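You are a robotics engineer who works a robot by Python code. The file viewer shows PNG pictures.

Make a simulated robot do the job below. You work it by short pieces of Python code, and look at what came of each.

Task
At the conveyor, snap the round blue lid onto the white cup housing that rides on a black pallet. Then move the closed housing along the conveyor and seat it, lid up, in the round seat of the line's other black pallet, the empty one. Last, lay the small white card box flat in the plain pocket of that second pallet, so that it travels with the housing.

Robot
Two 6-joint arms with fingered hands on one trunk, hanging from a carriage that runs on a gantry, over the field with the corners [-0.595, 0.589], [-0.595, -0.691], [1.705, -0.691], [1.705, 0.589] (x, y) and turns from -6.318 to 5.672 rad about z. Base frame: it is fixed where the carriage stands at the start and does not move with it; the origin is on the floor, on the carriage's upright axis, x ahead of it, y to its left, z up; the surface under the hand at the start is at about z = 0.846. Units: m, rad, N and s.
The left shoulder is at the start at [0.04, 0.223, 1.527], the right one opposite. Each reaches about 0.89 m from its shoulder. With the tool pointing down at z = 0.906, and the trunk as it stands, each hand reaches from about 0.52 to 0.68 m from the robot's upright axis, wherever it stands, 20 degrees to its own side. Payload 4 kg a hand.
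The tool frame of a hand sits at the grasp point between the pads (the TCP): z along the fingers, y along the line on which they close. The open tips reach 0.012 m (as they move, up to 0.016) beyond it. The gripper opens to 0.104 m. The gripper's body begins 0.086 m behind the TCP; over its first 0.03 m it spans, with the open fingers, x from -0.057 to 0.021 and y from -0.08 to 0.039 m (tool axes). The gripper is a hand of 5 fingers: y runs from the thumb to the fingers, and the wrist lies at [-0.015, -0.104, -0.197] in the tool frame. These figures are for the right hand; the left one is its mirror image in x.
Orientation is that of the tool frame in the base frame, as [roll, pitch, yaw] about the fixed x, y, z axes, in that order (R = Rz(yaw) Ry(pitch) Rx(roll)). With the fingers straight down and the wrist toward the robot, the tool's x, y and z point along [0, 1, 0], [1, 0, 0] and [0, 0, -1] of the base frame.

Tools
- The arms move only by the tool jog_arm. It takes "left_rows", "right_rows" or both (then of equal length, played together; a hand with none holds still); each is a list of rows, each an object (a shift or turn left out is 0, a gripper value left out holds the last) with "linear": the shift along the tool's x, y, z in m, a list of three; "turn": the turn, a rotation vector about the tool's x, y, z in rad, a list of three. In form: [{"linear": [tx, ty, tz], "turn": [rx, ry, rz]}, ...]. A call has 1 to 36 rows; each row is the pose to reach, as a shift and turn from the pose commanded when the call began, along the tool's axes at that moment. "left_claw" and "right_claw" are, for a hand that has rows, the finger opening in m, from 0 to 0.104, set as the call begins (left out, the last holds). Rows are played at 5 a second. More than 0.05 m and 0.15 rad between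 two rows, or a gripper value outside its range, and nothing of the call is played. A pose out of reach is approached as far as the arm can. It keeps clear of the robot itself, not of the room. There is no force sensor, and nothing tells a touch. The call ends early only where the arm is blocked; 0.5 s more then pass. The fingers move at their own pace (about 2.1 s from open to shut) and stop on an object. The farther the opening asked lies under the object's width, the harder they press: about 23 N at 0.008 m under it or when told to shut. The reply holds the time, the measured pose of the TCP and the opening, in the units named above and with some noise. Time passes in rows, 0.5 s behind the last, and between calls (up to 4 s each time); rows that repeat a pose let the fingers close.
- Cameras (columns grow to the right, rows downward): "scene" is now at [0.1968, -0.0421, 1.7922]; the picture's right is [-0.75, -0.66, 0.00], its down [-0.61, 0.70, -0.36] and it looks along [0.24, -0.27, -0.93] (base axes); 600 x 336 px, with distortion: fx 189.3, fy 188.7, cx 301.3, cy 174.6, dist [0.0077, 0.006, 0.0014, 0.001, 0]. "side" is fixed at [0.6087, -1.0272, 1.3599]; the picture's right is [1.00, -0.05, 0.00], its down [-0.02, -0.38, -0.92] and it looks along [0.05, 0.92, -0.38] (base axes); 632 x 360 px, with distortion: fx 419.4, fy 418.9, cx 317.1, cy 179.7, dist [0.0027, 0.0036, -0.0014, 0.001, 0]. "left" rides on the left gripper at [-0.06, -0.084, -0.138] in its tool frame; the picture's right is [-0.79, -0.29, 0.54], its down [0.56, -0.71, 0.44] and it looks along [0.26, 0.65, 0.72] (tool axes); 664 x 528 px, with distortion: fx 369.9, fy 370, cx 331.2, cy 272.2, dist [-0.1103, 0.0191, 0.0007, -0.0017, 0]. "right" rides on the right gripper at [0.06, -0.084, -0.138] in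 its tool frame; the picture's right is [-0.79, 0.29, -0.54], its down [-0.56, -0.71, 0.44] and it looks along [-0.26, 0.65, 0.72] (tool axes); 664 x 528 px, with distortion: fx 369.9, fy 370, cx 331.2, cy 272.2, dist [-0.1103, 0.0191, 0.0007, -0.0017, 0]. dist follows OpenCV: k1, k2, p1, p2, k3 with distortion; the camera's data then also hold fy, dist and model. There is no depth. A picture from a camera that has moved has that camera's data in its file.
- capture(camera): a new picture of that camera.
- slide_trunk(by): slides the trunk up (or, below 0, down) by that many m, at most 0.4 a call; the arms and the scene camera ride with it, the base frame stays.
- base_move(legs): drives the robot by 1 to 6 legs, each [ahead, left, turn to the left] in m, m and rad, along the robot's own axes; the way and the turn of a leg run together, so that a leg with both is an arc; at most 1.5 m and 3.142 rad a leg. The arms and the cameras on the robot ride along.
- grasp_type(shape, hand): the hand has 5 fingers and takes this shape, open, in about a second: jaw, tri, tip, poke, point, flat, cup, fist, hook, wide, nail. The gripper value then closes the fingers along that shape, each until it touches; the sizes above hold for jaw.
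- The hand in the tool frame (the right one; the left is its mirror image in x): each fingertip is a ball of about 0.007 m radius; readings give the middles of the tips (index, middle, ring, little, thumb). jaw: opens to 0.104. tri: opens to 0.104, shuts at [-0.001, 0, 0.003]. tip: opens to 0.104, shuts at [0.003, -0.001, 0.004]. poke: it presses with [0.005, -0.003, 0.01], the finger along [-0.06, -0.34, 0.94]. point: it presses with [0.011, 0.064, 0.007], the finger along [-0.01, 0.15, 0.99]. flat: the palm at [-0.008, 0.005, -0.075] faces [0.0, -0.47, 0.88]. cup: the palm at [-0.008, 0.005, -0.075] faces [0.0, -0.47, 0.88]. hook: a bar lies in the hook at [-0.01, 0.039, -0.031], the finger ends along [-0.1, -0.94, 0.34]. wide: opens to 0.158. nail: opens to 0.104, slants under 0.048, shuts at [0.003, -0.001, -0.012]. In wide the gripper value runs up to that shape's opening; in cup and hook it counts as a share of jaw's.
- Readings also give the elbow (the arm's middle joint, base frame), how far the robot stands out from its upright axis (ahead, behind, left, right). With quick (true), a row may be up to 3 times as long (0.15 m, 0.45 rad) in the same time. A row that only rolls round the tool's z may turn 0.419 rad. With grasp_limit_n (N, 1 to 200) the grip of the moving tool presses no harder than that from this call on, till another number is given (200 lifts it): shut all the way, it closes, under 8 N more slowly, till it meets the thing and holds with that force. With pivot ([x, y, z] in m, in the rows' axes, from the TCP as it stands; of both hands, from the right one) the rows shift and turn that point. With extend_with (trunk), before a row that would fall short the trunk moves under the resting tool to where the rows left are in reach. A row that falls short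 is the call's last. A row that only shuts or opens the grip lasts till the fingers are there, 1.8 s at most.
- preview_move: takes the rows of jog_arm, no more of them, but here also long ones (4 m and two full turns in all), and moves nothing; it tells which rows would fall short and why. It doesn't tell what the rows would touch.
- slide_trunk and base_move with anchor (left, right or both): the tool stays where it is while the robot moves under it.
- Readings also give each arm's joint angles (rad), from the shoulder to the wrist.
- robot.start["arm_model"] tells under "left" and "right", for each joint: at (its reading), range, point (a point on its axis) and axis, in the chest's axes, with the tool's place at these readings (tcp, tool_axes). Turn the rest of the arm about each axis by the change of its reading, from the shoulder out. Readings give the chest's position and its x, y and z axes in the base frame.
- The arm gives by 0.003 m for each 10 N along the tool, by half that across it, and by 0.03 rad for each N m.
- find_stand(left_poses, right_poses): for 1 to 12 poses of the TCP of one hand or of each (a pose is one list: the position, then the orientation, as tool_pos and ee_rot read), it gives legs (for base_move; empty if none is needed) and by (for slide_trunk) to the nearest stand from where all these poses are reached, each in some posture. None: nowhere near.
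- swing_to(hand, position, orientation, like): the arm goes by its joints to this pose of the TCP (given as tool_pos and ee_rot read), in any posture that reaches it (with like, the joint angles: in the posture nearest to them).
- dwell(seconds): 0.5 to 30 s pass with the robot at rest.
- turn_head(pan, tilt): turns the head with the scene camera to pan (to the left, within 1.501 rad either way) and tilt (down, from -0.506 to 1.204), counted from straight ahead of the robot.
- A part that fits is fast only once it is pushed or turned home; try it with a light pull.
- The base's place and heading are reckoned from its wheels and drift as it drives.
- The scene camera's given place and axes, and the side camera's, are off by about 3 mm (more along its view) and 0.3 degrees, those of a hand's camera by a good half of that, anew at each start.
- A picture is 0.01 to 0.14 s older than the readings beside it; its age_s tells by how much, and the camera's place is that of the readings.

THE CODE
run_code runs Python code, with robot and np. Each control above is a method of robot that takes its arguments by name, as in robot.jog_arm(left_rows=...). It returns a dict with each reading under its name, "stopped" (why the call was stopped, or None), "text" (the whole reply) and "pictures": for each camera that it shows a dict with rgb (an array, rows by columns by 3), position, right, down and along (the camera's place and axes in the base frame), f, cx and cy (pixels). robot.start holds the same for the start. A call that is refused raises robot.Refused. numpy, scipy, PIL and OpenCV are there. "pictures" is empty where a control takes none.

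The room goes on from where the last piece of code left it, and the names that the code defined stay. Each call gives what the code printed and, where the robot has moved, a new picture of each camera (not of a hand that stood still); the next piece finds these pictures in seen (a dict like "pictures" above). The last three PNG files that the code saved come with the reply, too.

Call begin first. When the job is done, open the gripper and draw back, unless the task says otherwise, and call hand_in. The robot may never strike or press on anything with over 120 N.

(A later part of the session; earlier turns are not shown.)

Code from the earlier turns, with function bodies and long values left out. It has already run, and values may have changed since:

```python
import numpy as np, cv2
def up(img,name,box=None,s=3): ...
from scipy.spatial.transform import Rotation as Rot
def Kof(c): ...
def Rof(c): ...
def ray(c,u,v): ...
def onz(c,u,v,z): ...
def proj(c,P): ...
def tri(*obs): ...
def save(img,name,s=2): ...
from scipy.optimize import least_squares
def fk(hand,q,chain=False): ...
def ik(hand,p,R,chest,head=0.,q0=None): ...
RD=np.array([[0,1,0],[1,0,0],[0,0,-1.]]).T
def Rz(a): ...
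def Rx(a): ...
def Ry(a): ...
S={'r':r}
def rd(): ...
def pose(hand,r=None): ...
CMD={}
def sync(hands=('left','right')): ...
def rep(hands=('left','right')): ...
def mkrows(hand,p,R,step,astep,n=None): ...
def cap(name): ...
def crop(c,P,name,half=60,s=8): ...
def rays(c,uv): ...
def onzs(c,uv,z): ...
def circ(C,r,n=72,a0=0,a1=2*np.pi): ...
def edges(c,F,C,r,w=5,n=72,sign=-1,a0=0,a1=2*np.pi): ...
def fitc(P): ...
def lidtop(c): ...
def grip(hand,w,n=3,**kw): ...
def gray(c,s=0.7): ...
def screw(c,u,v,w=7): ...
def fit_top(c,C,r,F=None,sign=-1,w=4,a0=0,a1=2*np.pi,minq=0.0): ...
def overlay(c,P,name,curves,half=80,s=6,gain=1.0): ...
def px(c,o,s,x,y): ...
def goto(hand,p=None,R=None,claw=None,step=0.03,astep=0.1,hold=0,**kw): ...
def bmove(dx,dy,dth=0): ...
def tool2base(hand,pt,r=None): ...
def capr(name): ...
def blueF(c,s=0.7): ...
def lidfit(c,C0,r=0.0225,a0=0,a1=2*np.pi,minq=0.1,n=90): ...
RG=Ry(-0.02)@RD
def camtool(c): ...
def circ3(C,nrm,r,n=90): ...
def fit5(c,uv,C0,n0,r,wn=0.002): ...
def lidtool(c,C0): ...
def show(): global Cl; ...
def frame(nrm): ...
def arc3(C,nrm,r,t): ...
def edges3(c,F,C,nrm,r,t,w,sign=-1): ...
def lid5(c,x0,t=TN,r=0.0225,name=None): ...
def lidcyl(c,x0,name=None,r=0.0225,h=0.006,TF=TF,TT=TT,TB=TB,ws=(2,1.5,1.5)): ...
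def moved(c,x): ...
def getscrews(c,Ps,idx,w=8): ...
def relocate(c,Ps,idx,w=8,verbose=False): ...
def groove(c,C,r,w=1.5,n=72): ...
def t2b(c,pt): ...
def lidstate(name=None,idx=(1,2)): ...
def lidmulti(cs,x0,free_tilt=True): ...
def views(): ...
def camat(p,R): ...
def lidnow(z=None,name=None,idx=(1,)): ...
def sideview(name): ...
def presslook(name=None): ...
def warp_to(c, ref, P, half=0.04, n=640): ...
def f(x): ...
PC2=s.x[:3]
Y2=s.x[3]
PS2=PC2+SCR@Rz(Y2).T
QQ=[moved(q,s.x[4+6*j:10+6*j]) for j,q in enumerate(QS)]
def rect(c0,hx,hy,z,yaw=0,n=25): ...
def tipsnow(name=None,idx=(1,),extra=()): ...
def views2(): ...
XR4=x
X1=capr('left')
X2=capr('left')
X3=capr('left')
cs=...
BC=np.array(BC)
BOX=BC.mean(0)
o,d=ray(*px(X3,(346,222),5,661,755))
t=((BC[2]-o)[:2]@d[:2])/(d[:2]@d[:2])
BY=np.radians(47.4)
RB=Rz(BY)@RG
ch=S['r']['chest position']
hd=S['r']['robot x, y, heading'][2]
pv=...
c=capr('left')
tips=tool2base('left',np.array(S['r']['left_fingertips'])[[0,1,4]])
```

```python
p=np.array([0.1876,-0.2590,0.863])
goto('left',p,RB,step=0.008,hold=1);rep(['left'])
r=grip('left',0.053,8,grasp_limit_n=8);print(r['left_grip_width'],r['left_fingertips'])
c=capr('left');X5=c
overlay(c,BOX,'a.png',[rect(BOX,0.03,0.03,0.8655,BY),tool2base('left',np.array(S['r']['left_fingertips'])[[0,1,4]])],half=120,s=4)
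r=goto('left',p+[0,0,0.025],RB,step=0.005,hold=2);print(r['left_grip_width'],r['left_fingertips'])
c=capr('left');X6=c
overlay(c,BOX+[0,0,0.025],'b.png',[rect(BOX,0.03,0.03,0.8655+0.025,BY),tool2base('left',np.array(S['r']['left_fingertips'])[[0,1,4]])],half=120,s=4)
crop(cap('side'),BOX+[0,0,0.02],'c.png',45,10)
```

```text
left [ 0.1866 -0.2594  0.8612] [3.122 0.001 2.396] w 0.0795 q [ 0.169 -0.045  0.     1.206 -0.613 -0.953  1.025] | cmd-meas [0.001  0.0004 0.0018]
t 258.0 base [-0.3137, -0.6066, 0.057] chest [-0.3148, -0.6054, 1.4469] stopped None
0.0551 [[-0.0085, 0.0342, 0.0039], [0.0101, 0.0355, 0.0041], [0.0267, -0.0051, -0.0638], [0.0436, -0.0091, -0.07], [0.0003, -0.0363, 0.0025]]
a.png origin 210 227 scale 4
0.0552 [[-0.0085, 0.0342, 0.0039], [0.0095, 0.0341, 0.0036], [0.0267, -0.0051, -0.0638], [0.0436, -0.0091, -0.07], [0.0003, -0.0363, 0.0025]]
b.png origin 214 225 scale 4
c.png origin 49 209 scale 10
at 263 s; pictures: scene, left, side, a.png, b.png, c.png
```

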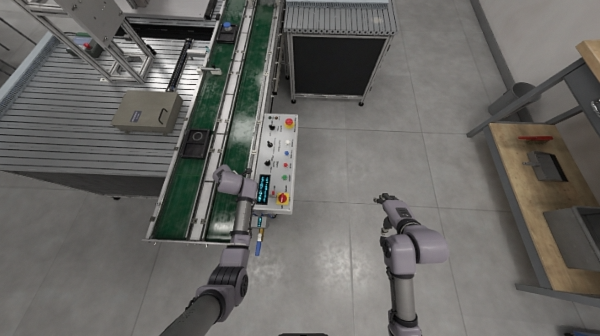

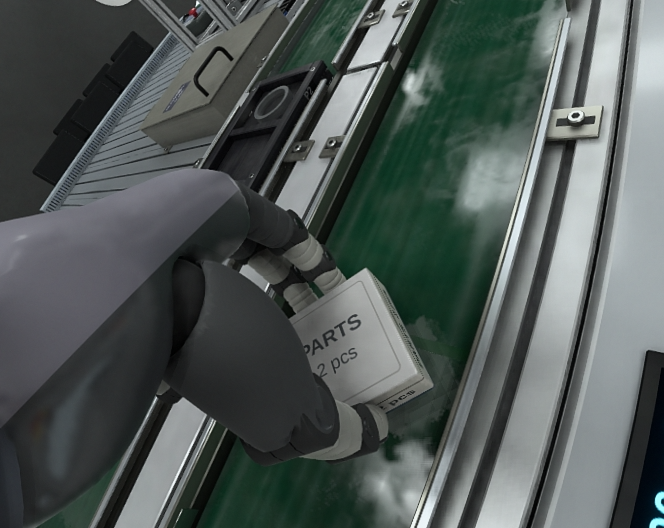

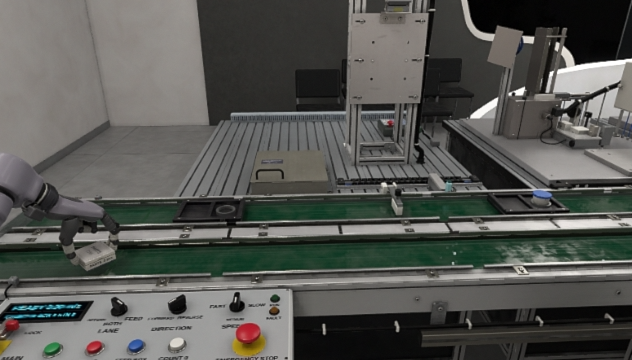

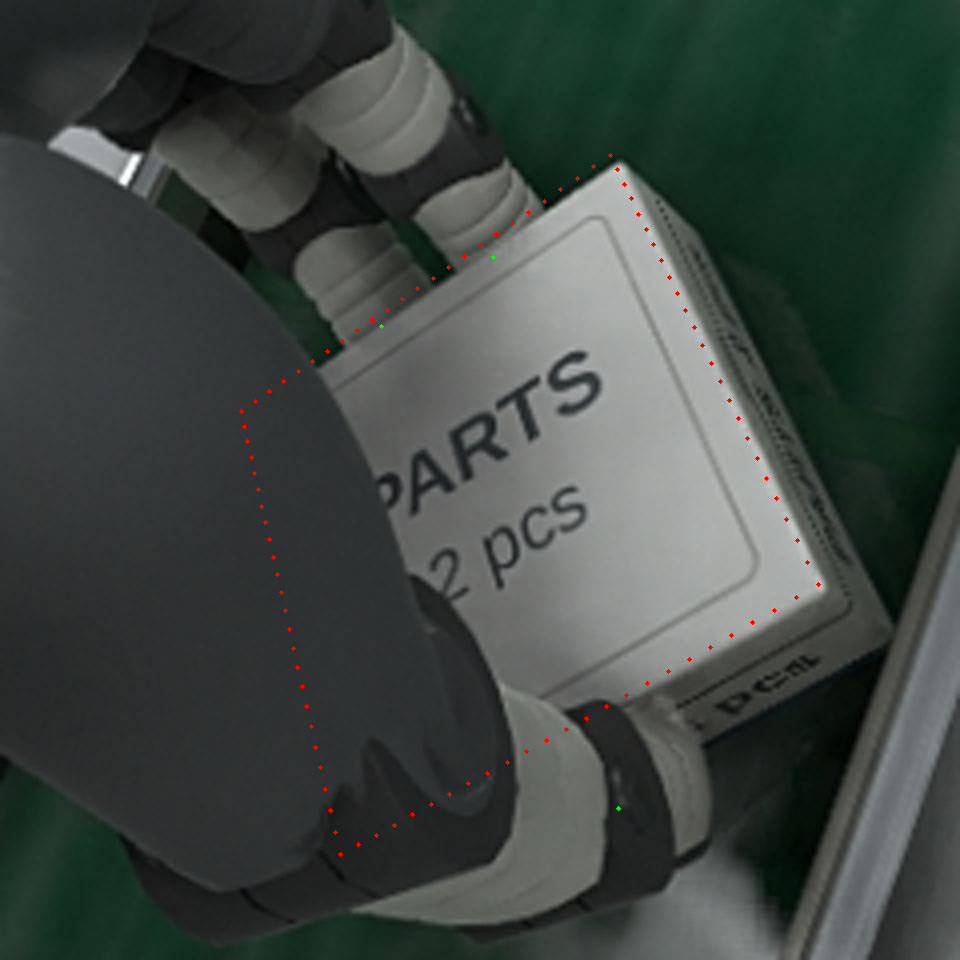

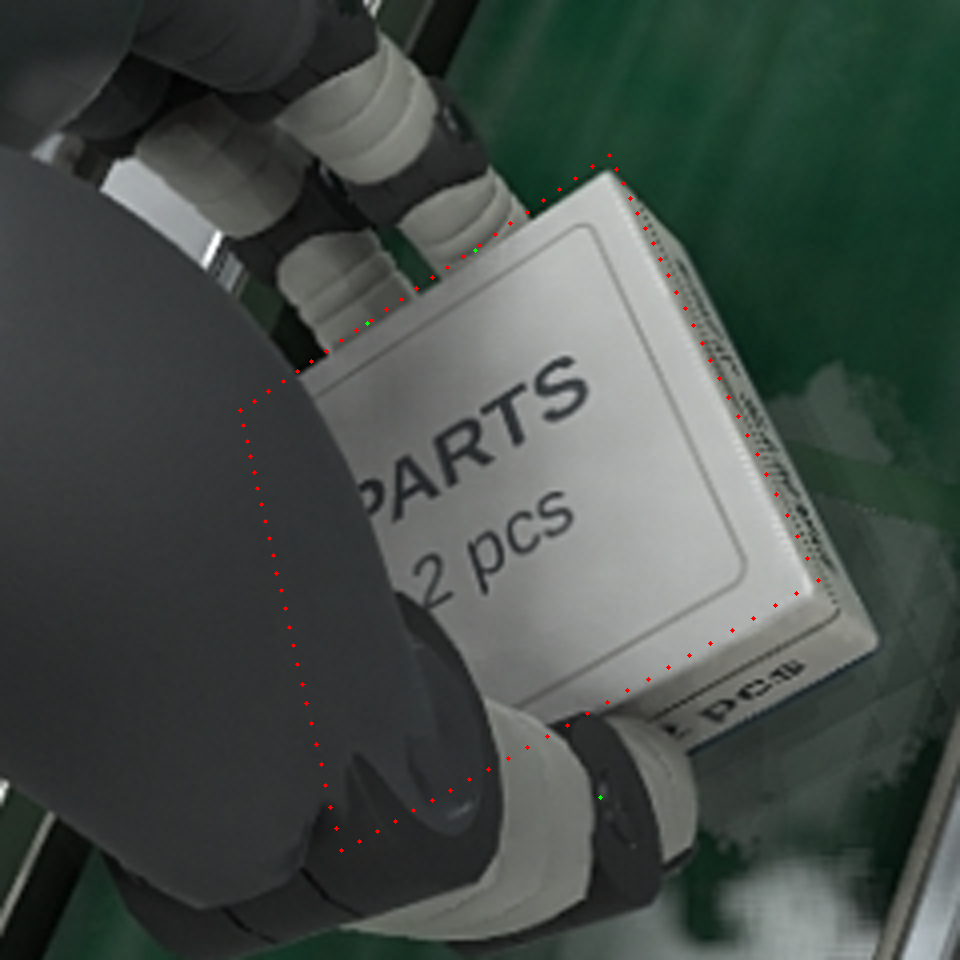

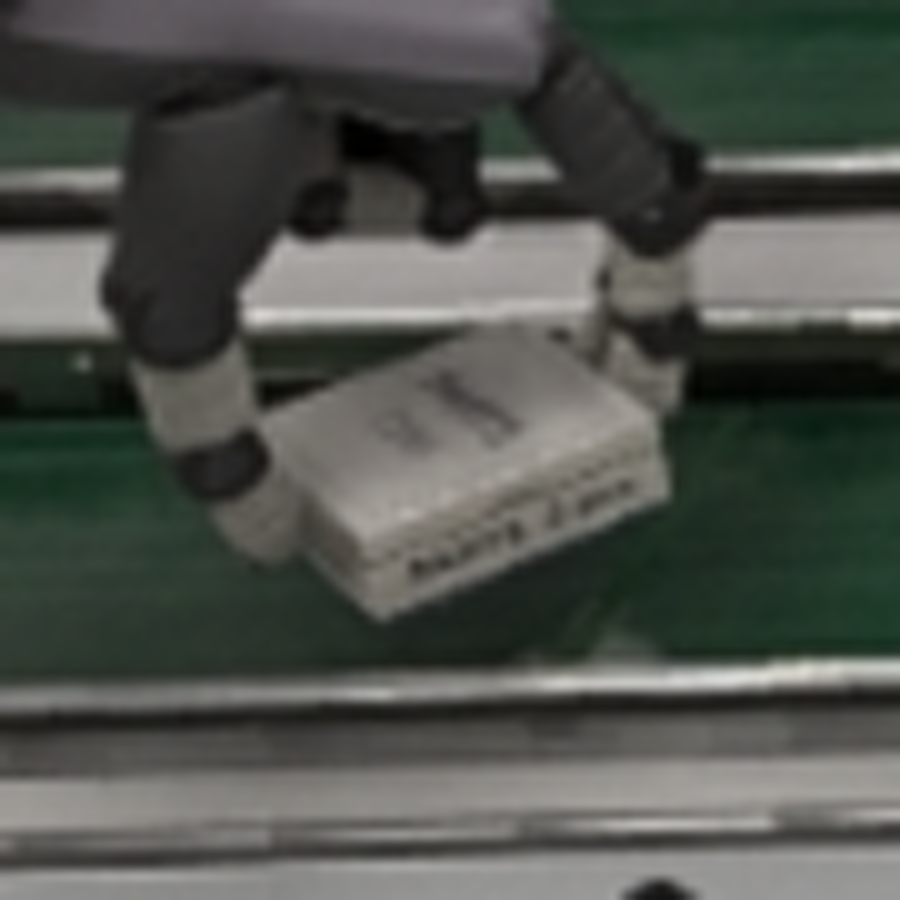

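```python
ct=camtool(X6)
obs_c=[((-0.03,0.03,0),(608,171)),((-0.03,-0.03,0),(811,595)),((-0.03,-0.03,0.02),(879,645)),((-0.03,0.03,0.02),(683,243))]
obs_e=[(((-0.03,0.03,0),(0.03,0.03,0)),(300,373)),(((-0.03,-0.03,0),(0.03,-0.03,0)),(552,722)),(((-0.03,-0.03,0.02),(0.03,-0.03,0.02)),(692,752))]
def fb(x):
    R=Rot.from_rotvec(x[3:]).as_matrix();o=[]
    for P,q in obs_c: o+=list(proj(ct,x[:3]+R@(np.array(P)*0.993))[0]-px(ct,(214,225),4,*q)[1:])
    for (A,B),q in obs_e:
        a_,b_=proj(ct,[x[:3]+R@(np.array(A)*.993),x[:3]+R@(np.array(B)*.993)]);t=(b_-a_)/np.linalg.norm(b_-a_);v=np.array(px(ct,(214,225),4,*q)[1:])-a_
        o.append(t[0]*v[1]-t[1]*v[0])
    return np.r_[np.array(o)/0.7,(x[3:5]-[0.02,0])/0.03,(x[1]+0.001)/0.001]
s=least_squares(fb,[0,0,-0.003,0,0,0],x_scale=[.001]*3+[.01]*3);print(s.x,s.fun.round(1));XB=s.x
Rb=Rof(X5)@Rof(ct).T;print('level axis in tool',Rb.T@[0,0,-1],'box axis',Rot.from_rotvec(XB[3:]).as_matrix()[:,2])
goto('left',[0.19,-0.24,1.01],RB,step=0.015)
bx,by,bh=S['r']['robot x, y, heading']
d=Rz(-bh)@np.array([0.77-bx,-0.52-by,0])
bmove(d[0],d[1],0);rep()
```

```text
[ 0.0012 -0.0011 -0.0043  0.061   0.025   0.0041] [ 0.8 -1.1 -1.  -1.3 -0.   0.8 -0.2  0.5  0.1  2.8 -1.8  1.4  0.8 -0.1]
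level axis in tool [ 0.0042 -0.0186  0.9998] box axis [ 0.0251 -0.0609  0.9978]
left [ 1.2651 -0.1537  1.0085] [3.121 0.002 2.398] w 0.0553 q [ 0.202 -0.019  0.     1.669 -0.473 -1.375  0.745] | cmd-meas [0. 0. 0.]
right [ 1.1056 -0.7851  1.0201] [ 3.141 -0.002  1.628] w 0.1039 q [-0.435  0.098  0.     2.405  0.051 -1.323  0.075] | cmd-meas [0. 0. 0.]
t 270.4 base [0.7613, -0.5229, 0.06] chest [0.7622, -0.5189, 1.4479] stopped None
at 270 s; pictures: scene, right, left, side
```

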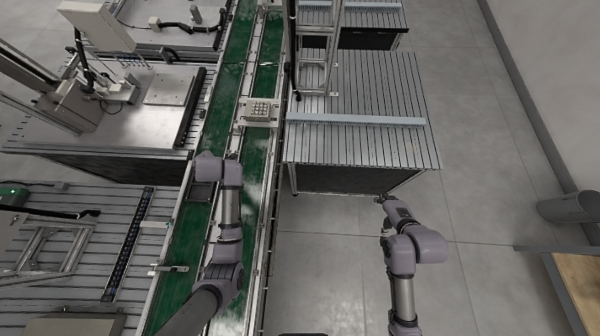

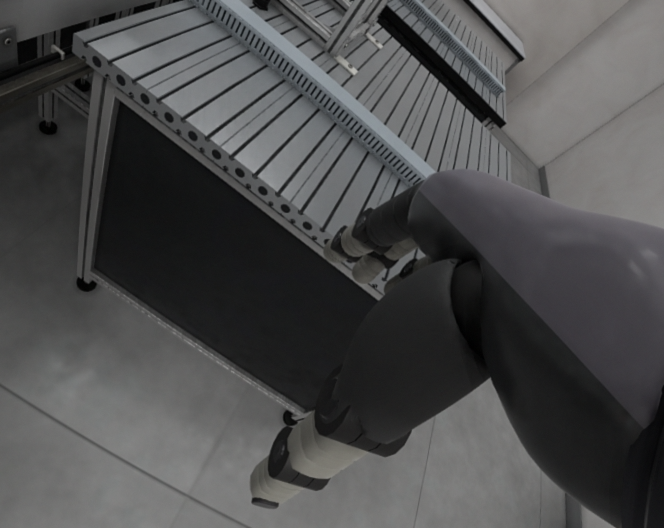

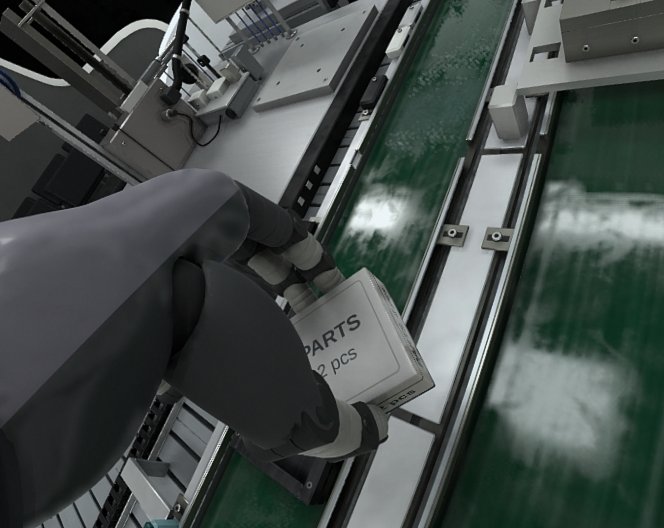

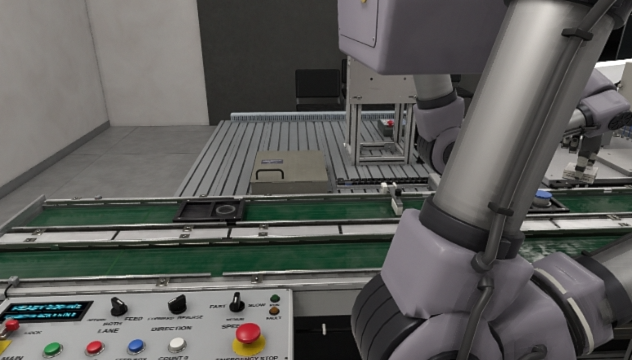

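```python
RP=Rz(np.pi/2+Y2-0.004)@Ry(-0.03)@RD
PK=PC2+Rz(Y2)@[-0.0405,0,0]
pv=robot.preview_move(left_rows=mkrows('left',[PK[0]-0.02,PK[1],0.99],RP,0.03,0.1)+mkrows('left',[PK[0],PK[1],0.872],RP,0.03,0.1,n=1));print(pv['text'])
assert 'short' not in pv['text']
goto('left',[PK[0]-0.02,PK[1],0.99],RP,step=0.015,astep=0.07,hold=1);rep(['left'])
c=capr('left');Z1=c
print(proj(c,PS2))
overlay(c,PC2,'a.png',[PS2,rect(PK,0.0345,0.0455,PC2[2]-0.0005,Y2),circ(XR4[:3],0.0231)],half=150,s=3,gain=1.5)
```

```text
every row is in reach
left fingertips at the last pose, as now bent (base frame): [[1.205, 0.012, 0.87], [1.186, 0.012, 0.87], [1.169, -0.028, 0.937], [1.153, -0.032, 0.942], [1.196, -0.058, 0.869]]
left [ 1.1753 -0.0224  0.9927] [3.112 0.002 3.139] w 0.0558 q [ 0.138  0.26   0.     1.614 -0.417 -1.679  1.421] | cmd-meas [ 0.0001  0.0008 -0.0027]
t 273.3 base [0.7616, -0.5229, 0.06] chest [0.7625, -0.5188, 1.4479] stopped None
[[548.9624 247.0767]
 [661.6433 366.7033]
 [452.7327 479.5174]
 [392.1041 347.4663]]
a.png origin 356 206 scale 3
at 273 s; pictures: scene, left, side, a.png
```

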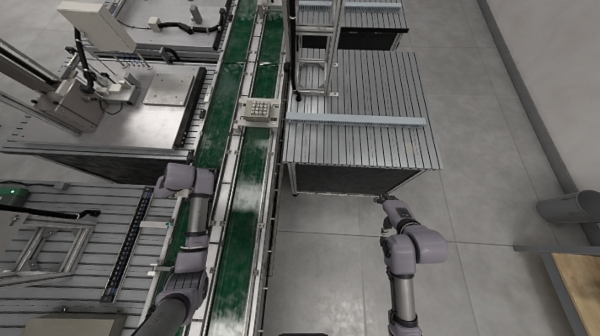

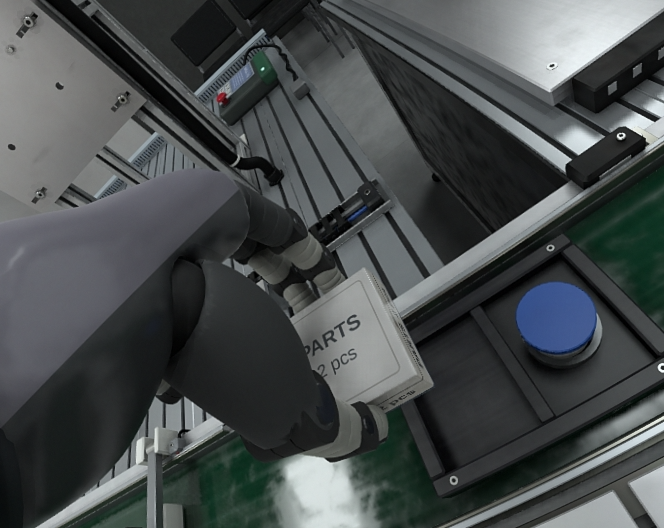

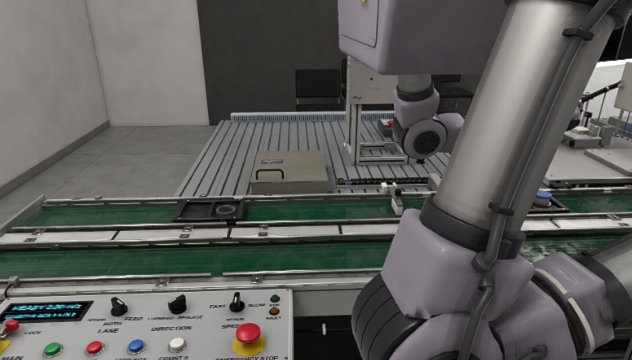

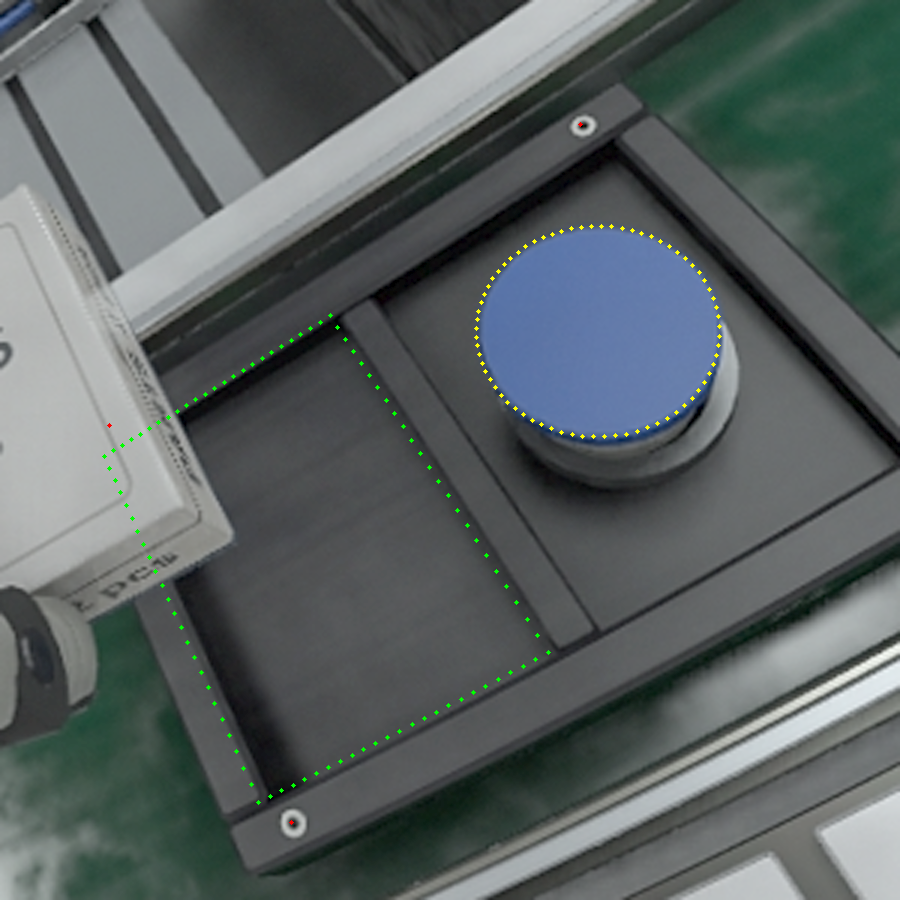

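```python
z1=relocate(Z1,PS2,[0,2],w=7,verbose=True)
for qa,qb in (((878,753),(343,318)),((1078,636),(556,649)),((1203,797),(268,800))):
    P,e=tri((QQ[1],qa[0]/2-.25,qa[1]/2-.25),px(z1,(356,206),3,*qb));print(Rz(-Y2)@(P-PC2),e)
PK=PC2+Rz(Y2)@[-0.0397,0,0]
def boxnow(name=None,idx=(0,2)):
    c=capr('left');a=relocate(c,PS2,idx,w=7,verbose=True)
    T=np.array([t2b(a,q)[0] for q in np.array(S['r']['left_fingertips'])[[0,1,4]]])
    top,R=t2b(a,XB[:3]);bot=top+R@[0,-0.0008,0.02];yaw=np.arctan2(R[1,1],R[0,1])-np.pi/2-Y2+XB[5]*-1
    print('cmd',CMD['left'][0],'box bottom - pocket rim centre',bot-PK,'yaw',round(yaw,3),'tips',(T-PK)[:,1:].ravel(),'w',S['r']['left_grip_width'])
    if name: overlay(a,PK+[0.01,0,0],name,[rect(PK,0.0345,0.0455,PC2[2]-0.0005,Y2),rect(bot,0.03,0.03,bot[2],Y2+yaw),T],half=150,s=3,gain=1.4)
    return a,bot
a,bot=boxnow()
p=CMD['left'][0]+(PK+[0,0,0.035]-bot);goto('left',p,RP,step=0.012,hold=1);a,bot=boxnow('a.png')
p=CMD['left'][0]+(PK+[0,0,0.005]-bot);goto('left',p,RP,step=0.008,hold=1);a,bot=boxnow('b.png',idx=(0,))
```

```text
[0, 2] [-0.0002  0.0004  0.0002  0.0004 -0.0004  0.0021] [-0.02 -0.01  0.02  0.01]
[-0.0044  0.0449 -0.004 ] [0.0005, 0.0005]
[-0.0048 -0.0449 -0.0039] [0.0003, 0.0003]
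[-0.0741 -0.0455 -0.0033] [0.0003, 0.0003]
[0, 2] [-0.0002  0.0004  0.0003  0.0004 -0.0004  0.0021] [-0.02 -0.01  0.02  0.01]
cmd [ 1.1754 -0.0216  0.99  ] box bottom - pocket rim centre [-0.0209 -0.0022  0.1091] yaw -0.008 tips [ 0.0335  0.1219  0.0344  0.122  -0.0367  0.1202] w 0.0558
[0, 2] [-0.0006  0.0002 -0.0012  0.0004 -0.0006  0.0019] [-0.02 -0.    0.01  0.01]
cmd [ 1.1963 -0.0194  0.9159] box bottom - pocket rim centre [-0.0005 -0.0002  0.0335] yaw -0.009 tips [ 0.0355  0.0463  0.0365  0.0464 -0.0345  0.0443] w 0.0557
a.png origin 251 217 scale 3
[0] [ 0.0008  0.0002  0.0004  0.0001 -0.0001 -0.0001] [ 0. -0.]
cmd [ 1.1968 -0.0193  0.8873] box bottom - pocket rim centre [0.0008 0.0003 0.0053] yaw -0.009 tips [ 0.036   0.0181  0.0364  0.0175 -0.0341  0.016 ] w 0.0545
b.png origin 225 204 scale 3
at 277 s; pictures: scene, left, side, a.png, b.png
```

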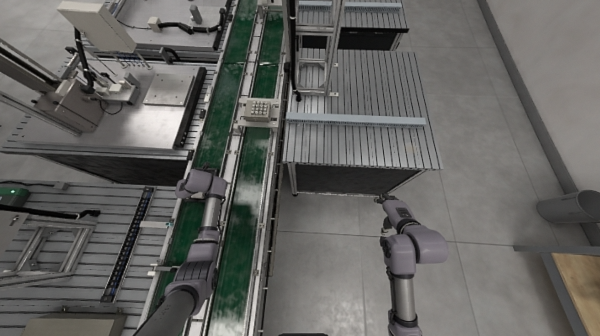

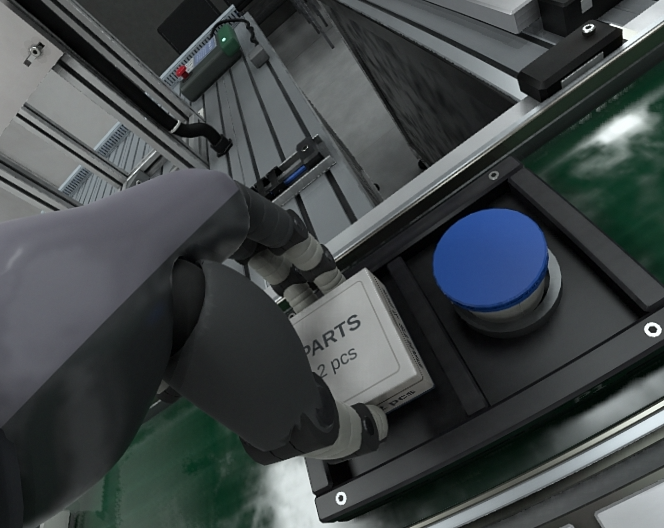

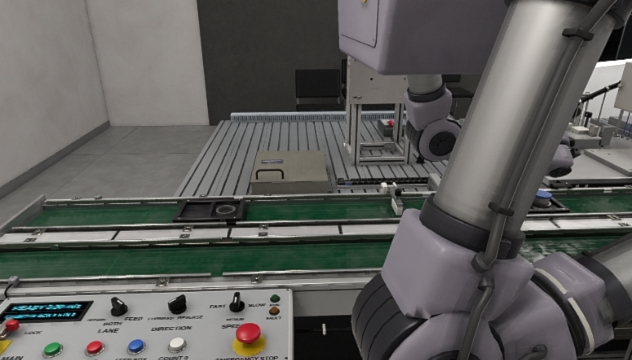

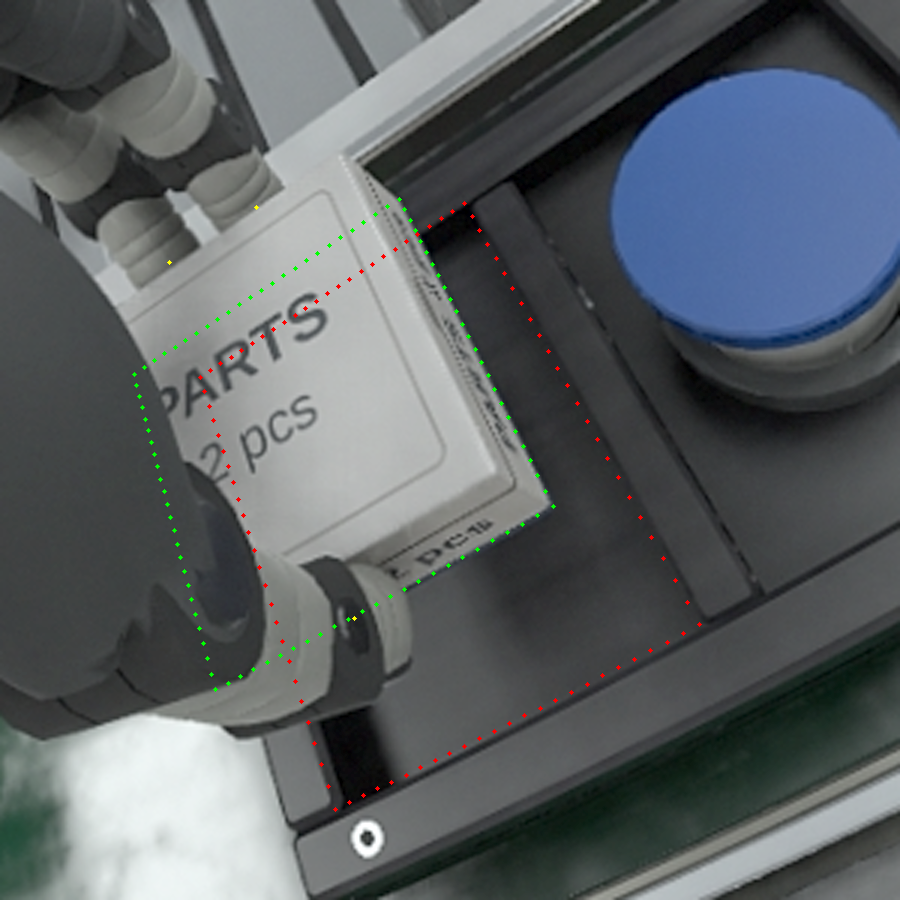

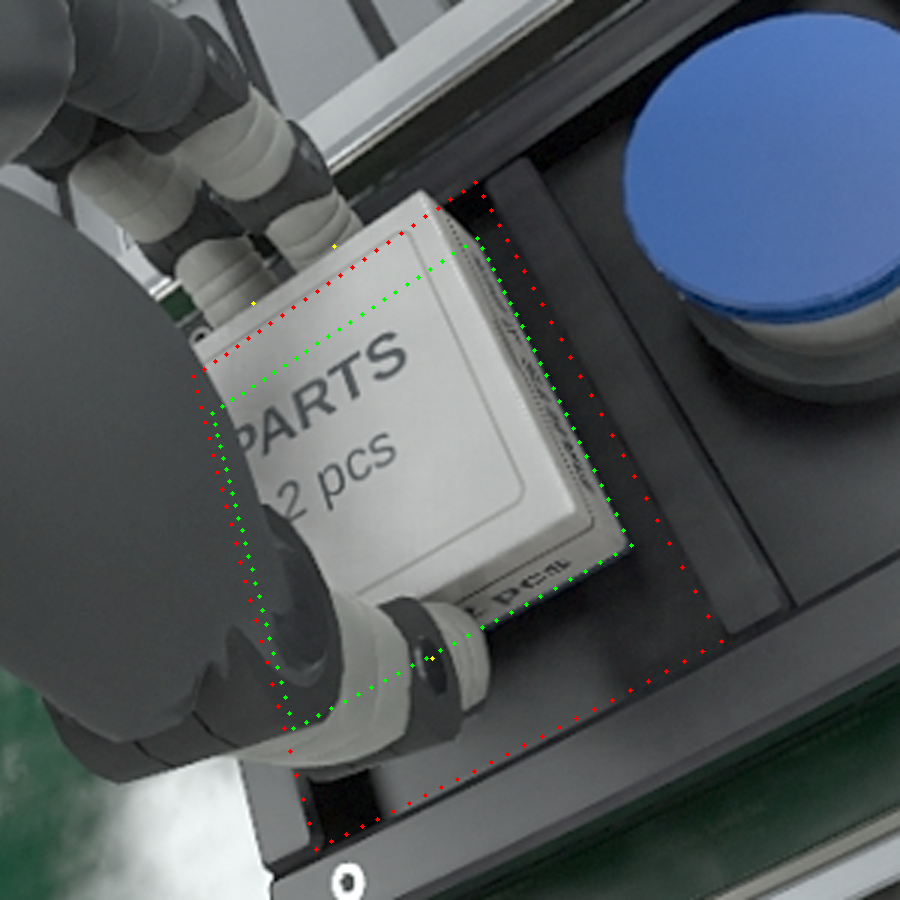

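```python
for h,nm in ((-0.003,None),(-0.008,'a.png'),(-0.011,'b.png')):
    p=CMD['left'][0]+(PK+[0.0002,-0.0009,h]-bot)*[0.7,0.7,1];goto('left',p,RP,step=0.003,hold=1);a,bot=boxnow(nm,idx=(0,2))
    print(pose('left')[0]-CMD['left'][0])
```

```text
[0, 2] [-0.0007 -0.0001 -0.0003  0.0004 -0.0005  0.0013] [-0.01 -0.    0.01  0.  ]
cmd [ 1.1964 -0.0201  0.8791] box bottom - pocket rim centre [ 0.0005  0.     -0.0033] yaw -0.009 tips [ 0.0357  0.0096  0.0359  0.0091 -0.0344  0.0074] w 0.0556
[-0.0005 -0.0009  0.0007]
[0, 2] [-0.0001  0.0006  0.0013  0.0003 -0.0003  0.0006] [-0.01 -0.    0.    0.  ]
cmd [ 1.1962 -0.0208  0.8743] box bottom - pocket rim centre [ 0.0005 -0.0017 -0.0074] yaw -0.008 tips [ 0.0339  0.0055  0.0347  0.0049 -0.0355  0.0044] w 0.0555
a.png origin 212 192 scale 3
[ 0.0008 -0.0012  0.0015]
[0, 2] [ 0.0013 -0.0007  0.0002  0.0009 -0.0013  0.0025] [-0.02 -0.01  0.02  0.01]
cmd [ 1.196  -0.0202  0.8707] box bottom - pocket rim centre [ 0.0013 -0.0002 -0.0108] yaw -0.006 tips [ 0.0355  0.0021  0.0362  0.0014 -0.0344  0.0004] w 0.0543
b.png origin 208 194 scale 3
[ 0.0008 -0.0004  0.0014]
at 280 s; pictures: scene, left, side, a.png, b.png
```

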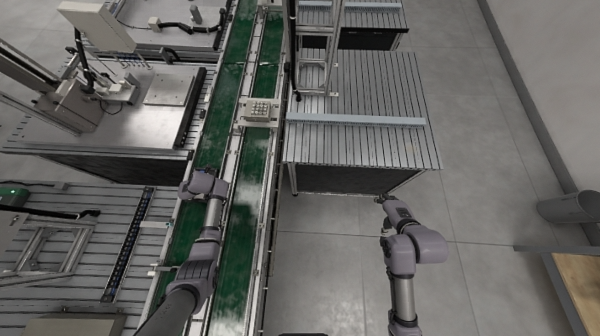

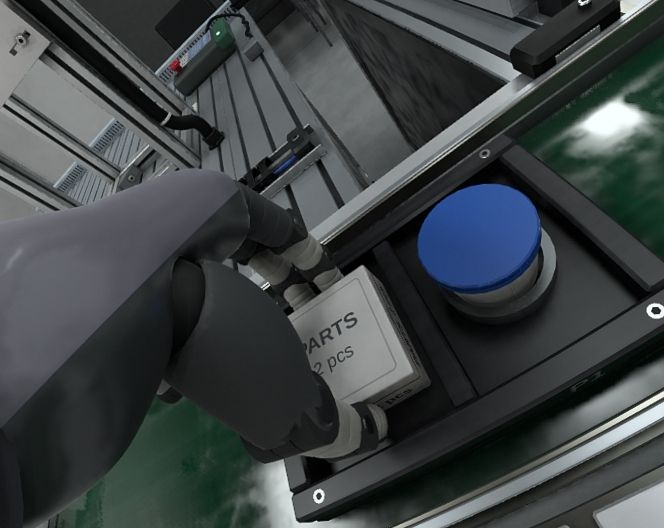

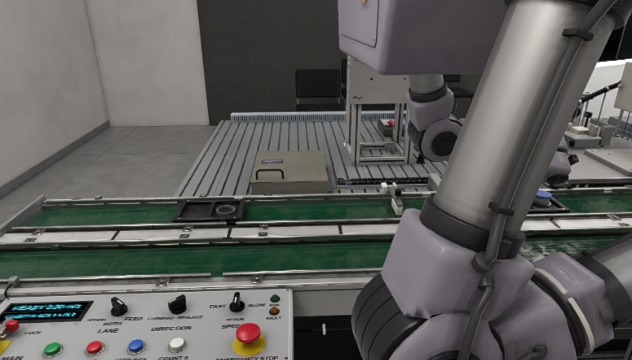

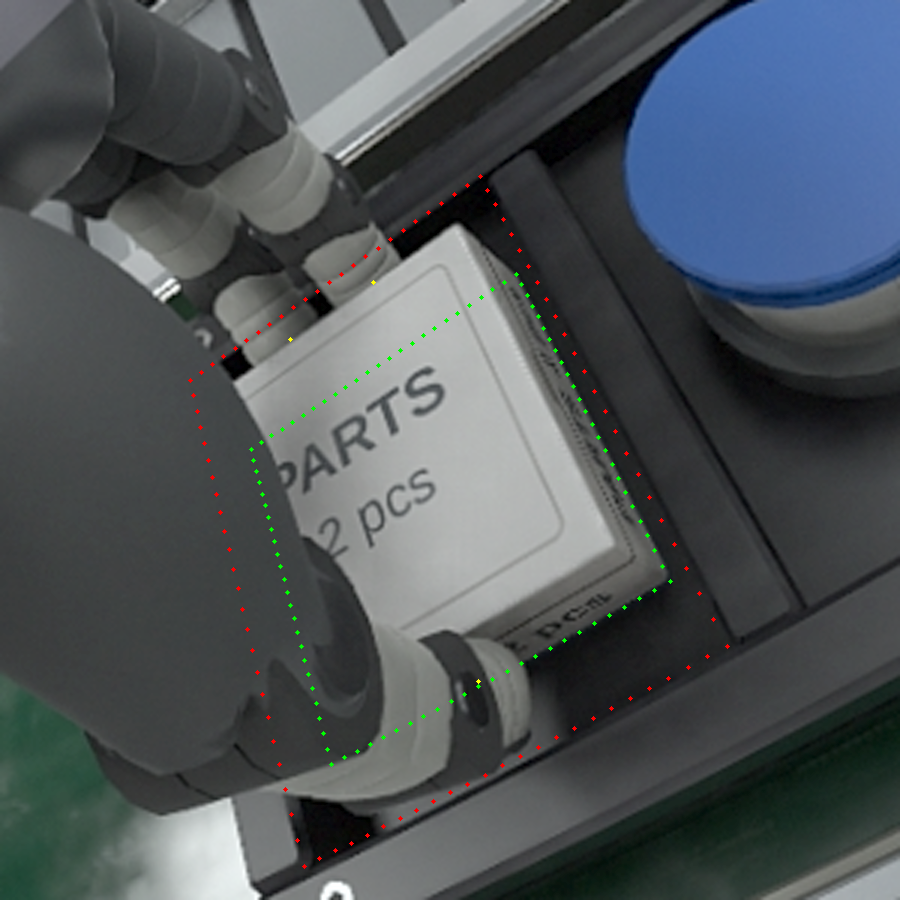

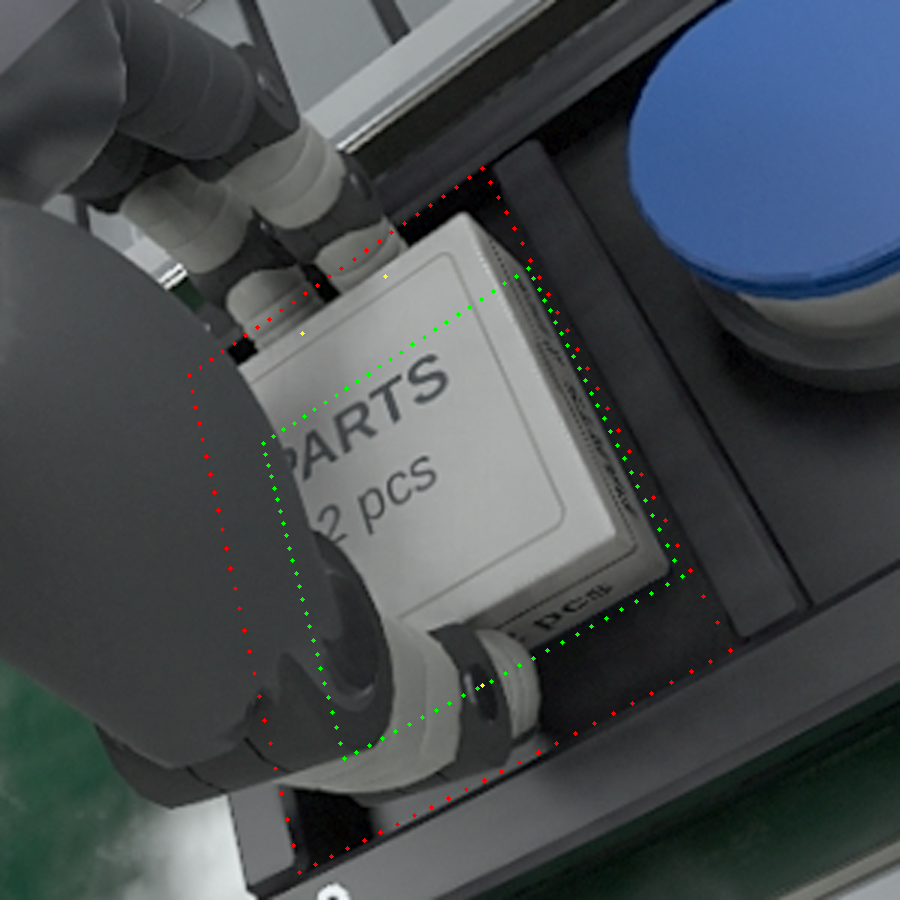

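```python
p=CMD['left'][0]+[0,-0.0005,0.002]
goto('left',p,RP,claw=0.064,hold=4);print(S['r']['left_grip_width'],S['r']['left_fingertips'])
goto('left',p+[0,0,0.008],RP,step=0.002);
goto('left',p+[0,0,0.012],RP,claw=0.074,step=0.002,hold=1)
goto('left',p+[0,0,0.06],RP,step=0.01)
goto('left',[PK[0]-0.03,PK[1]+0.0,0.99],RP,claw=0.104,hold=1);F1=relocate(capr('left'),PS2,[0,2],w=7,verbose=True)
overlay(F1,PK+[0.02,0,0],'a.png',[rect(PK,0.0345,0.0455,PC2[2]-0.0035,Y2)],half=130,s=4,gain=1.3)
goto('left',[PK[0]-0.02,PK[1]+0.03,1.0],RD,hold=1);F2=relocate(capr('left'),PS2,[0,1,2,3],w=7,verbose=True)
overlay(F2,PK+[0.02,0,0],'b.png',[rect(PK,0.0345,0.0455,PC2[2]-0.0035,Y2)],half=130,s=4,gain=1.3)
goto('left',[PK[0]-0.04,PK[1]+0.05,0.96],Ry(-0.35)@RD,hold=1);F3=relocate(capr('left'),PS2,[1,2,3],w=7,verbose=True)
overlay(F3,PK+[0.02,0,0],'c.png',[],half=130,s=4,gain=1.3)
```

```text
0.0643 [[-0.0088, 0.038, 0.0037], [0.0107, 0.0388, 0.0043], [0.0265, -0.0059, -0.061], [0.0423, -0.0086, -0.0673], [-0.0007, -0.0384, 0.003]]
[0, 2] [-0.     -0.0007  0.0007 -0.0001  0.     -0.0002] [ 0. -0. -0.  0.]
a.png origin 361 237 scale 4
[0, 1, 2, 3] [ 0.0003 -0.0005 -0.0005  0.0019 -0.0014 -0.0001] [-0.02 -0.17 -0.02  0.11 -0.02 -0.02  0.05  0.06]
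b.png origin 315 205 scale 4
[1, 2, 3] [ 0.002  -0.0003 -0.0006  0.0007 -0.0041  0.0011] [-0.09 -0.03  0.03  0.07  0.03 -0.06]
c.png origin 340 198 scale 4
at 292 s; pictures: scene, left, side, a.png, b.png, c.png
```

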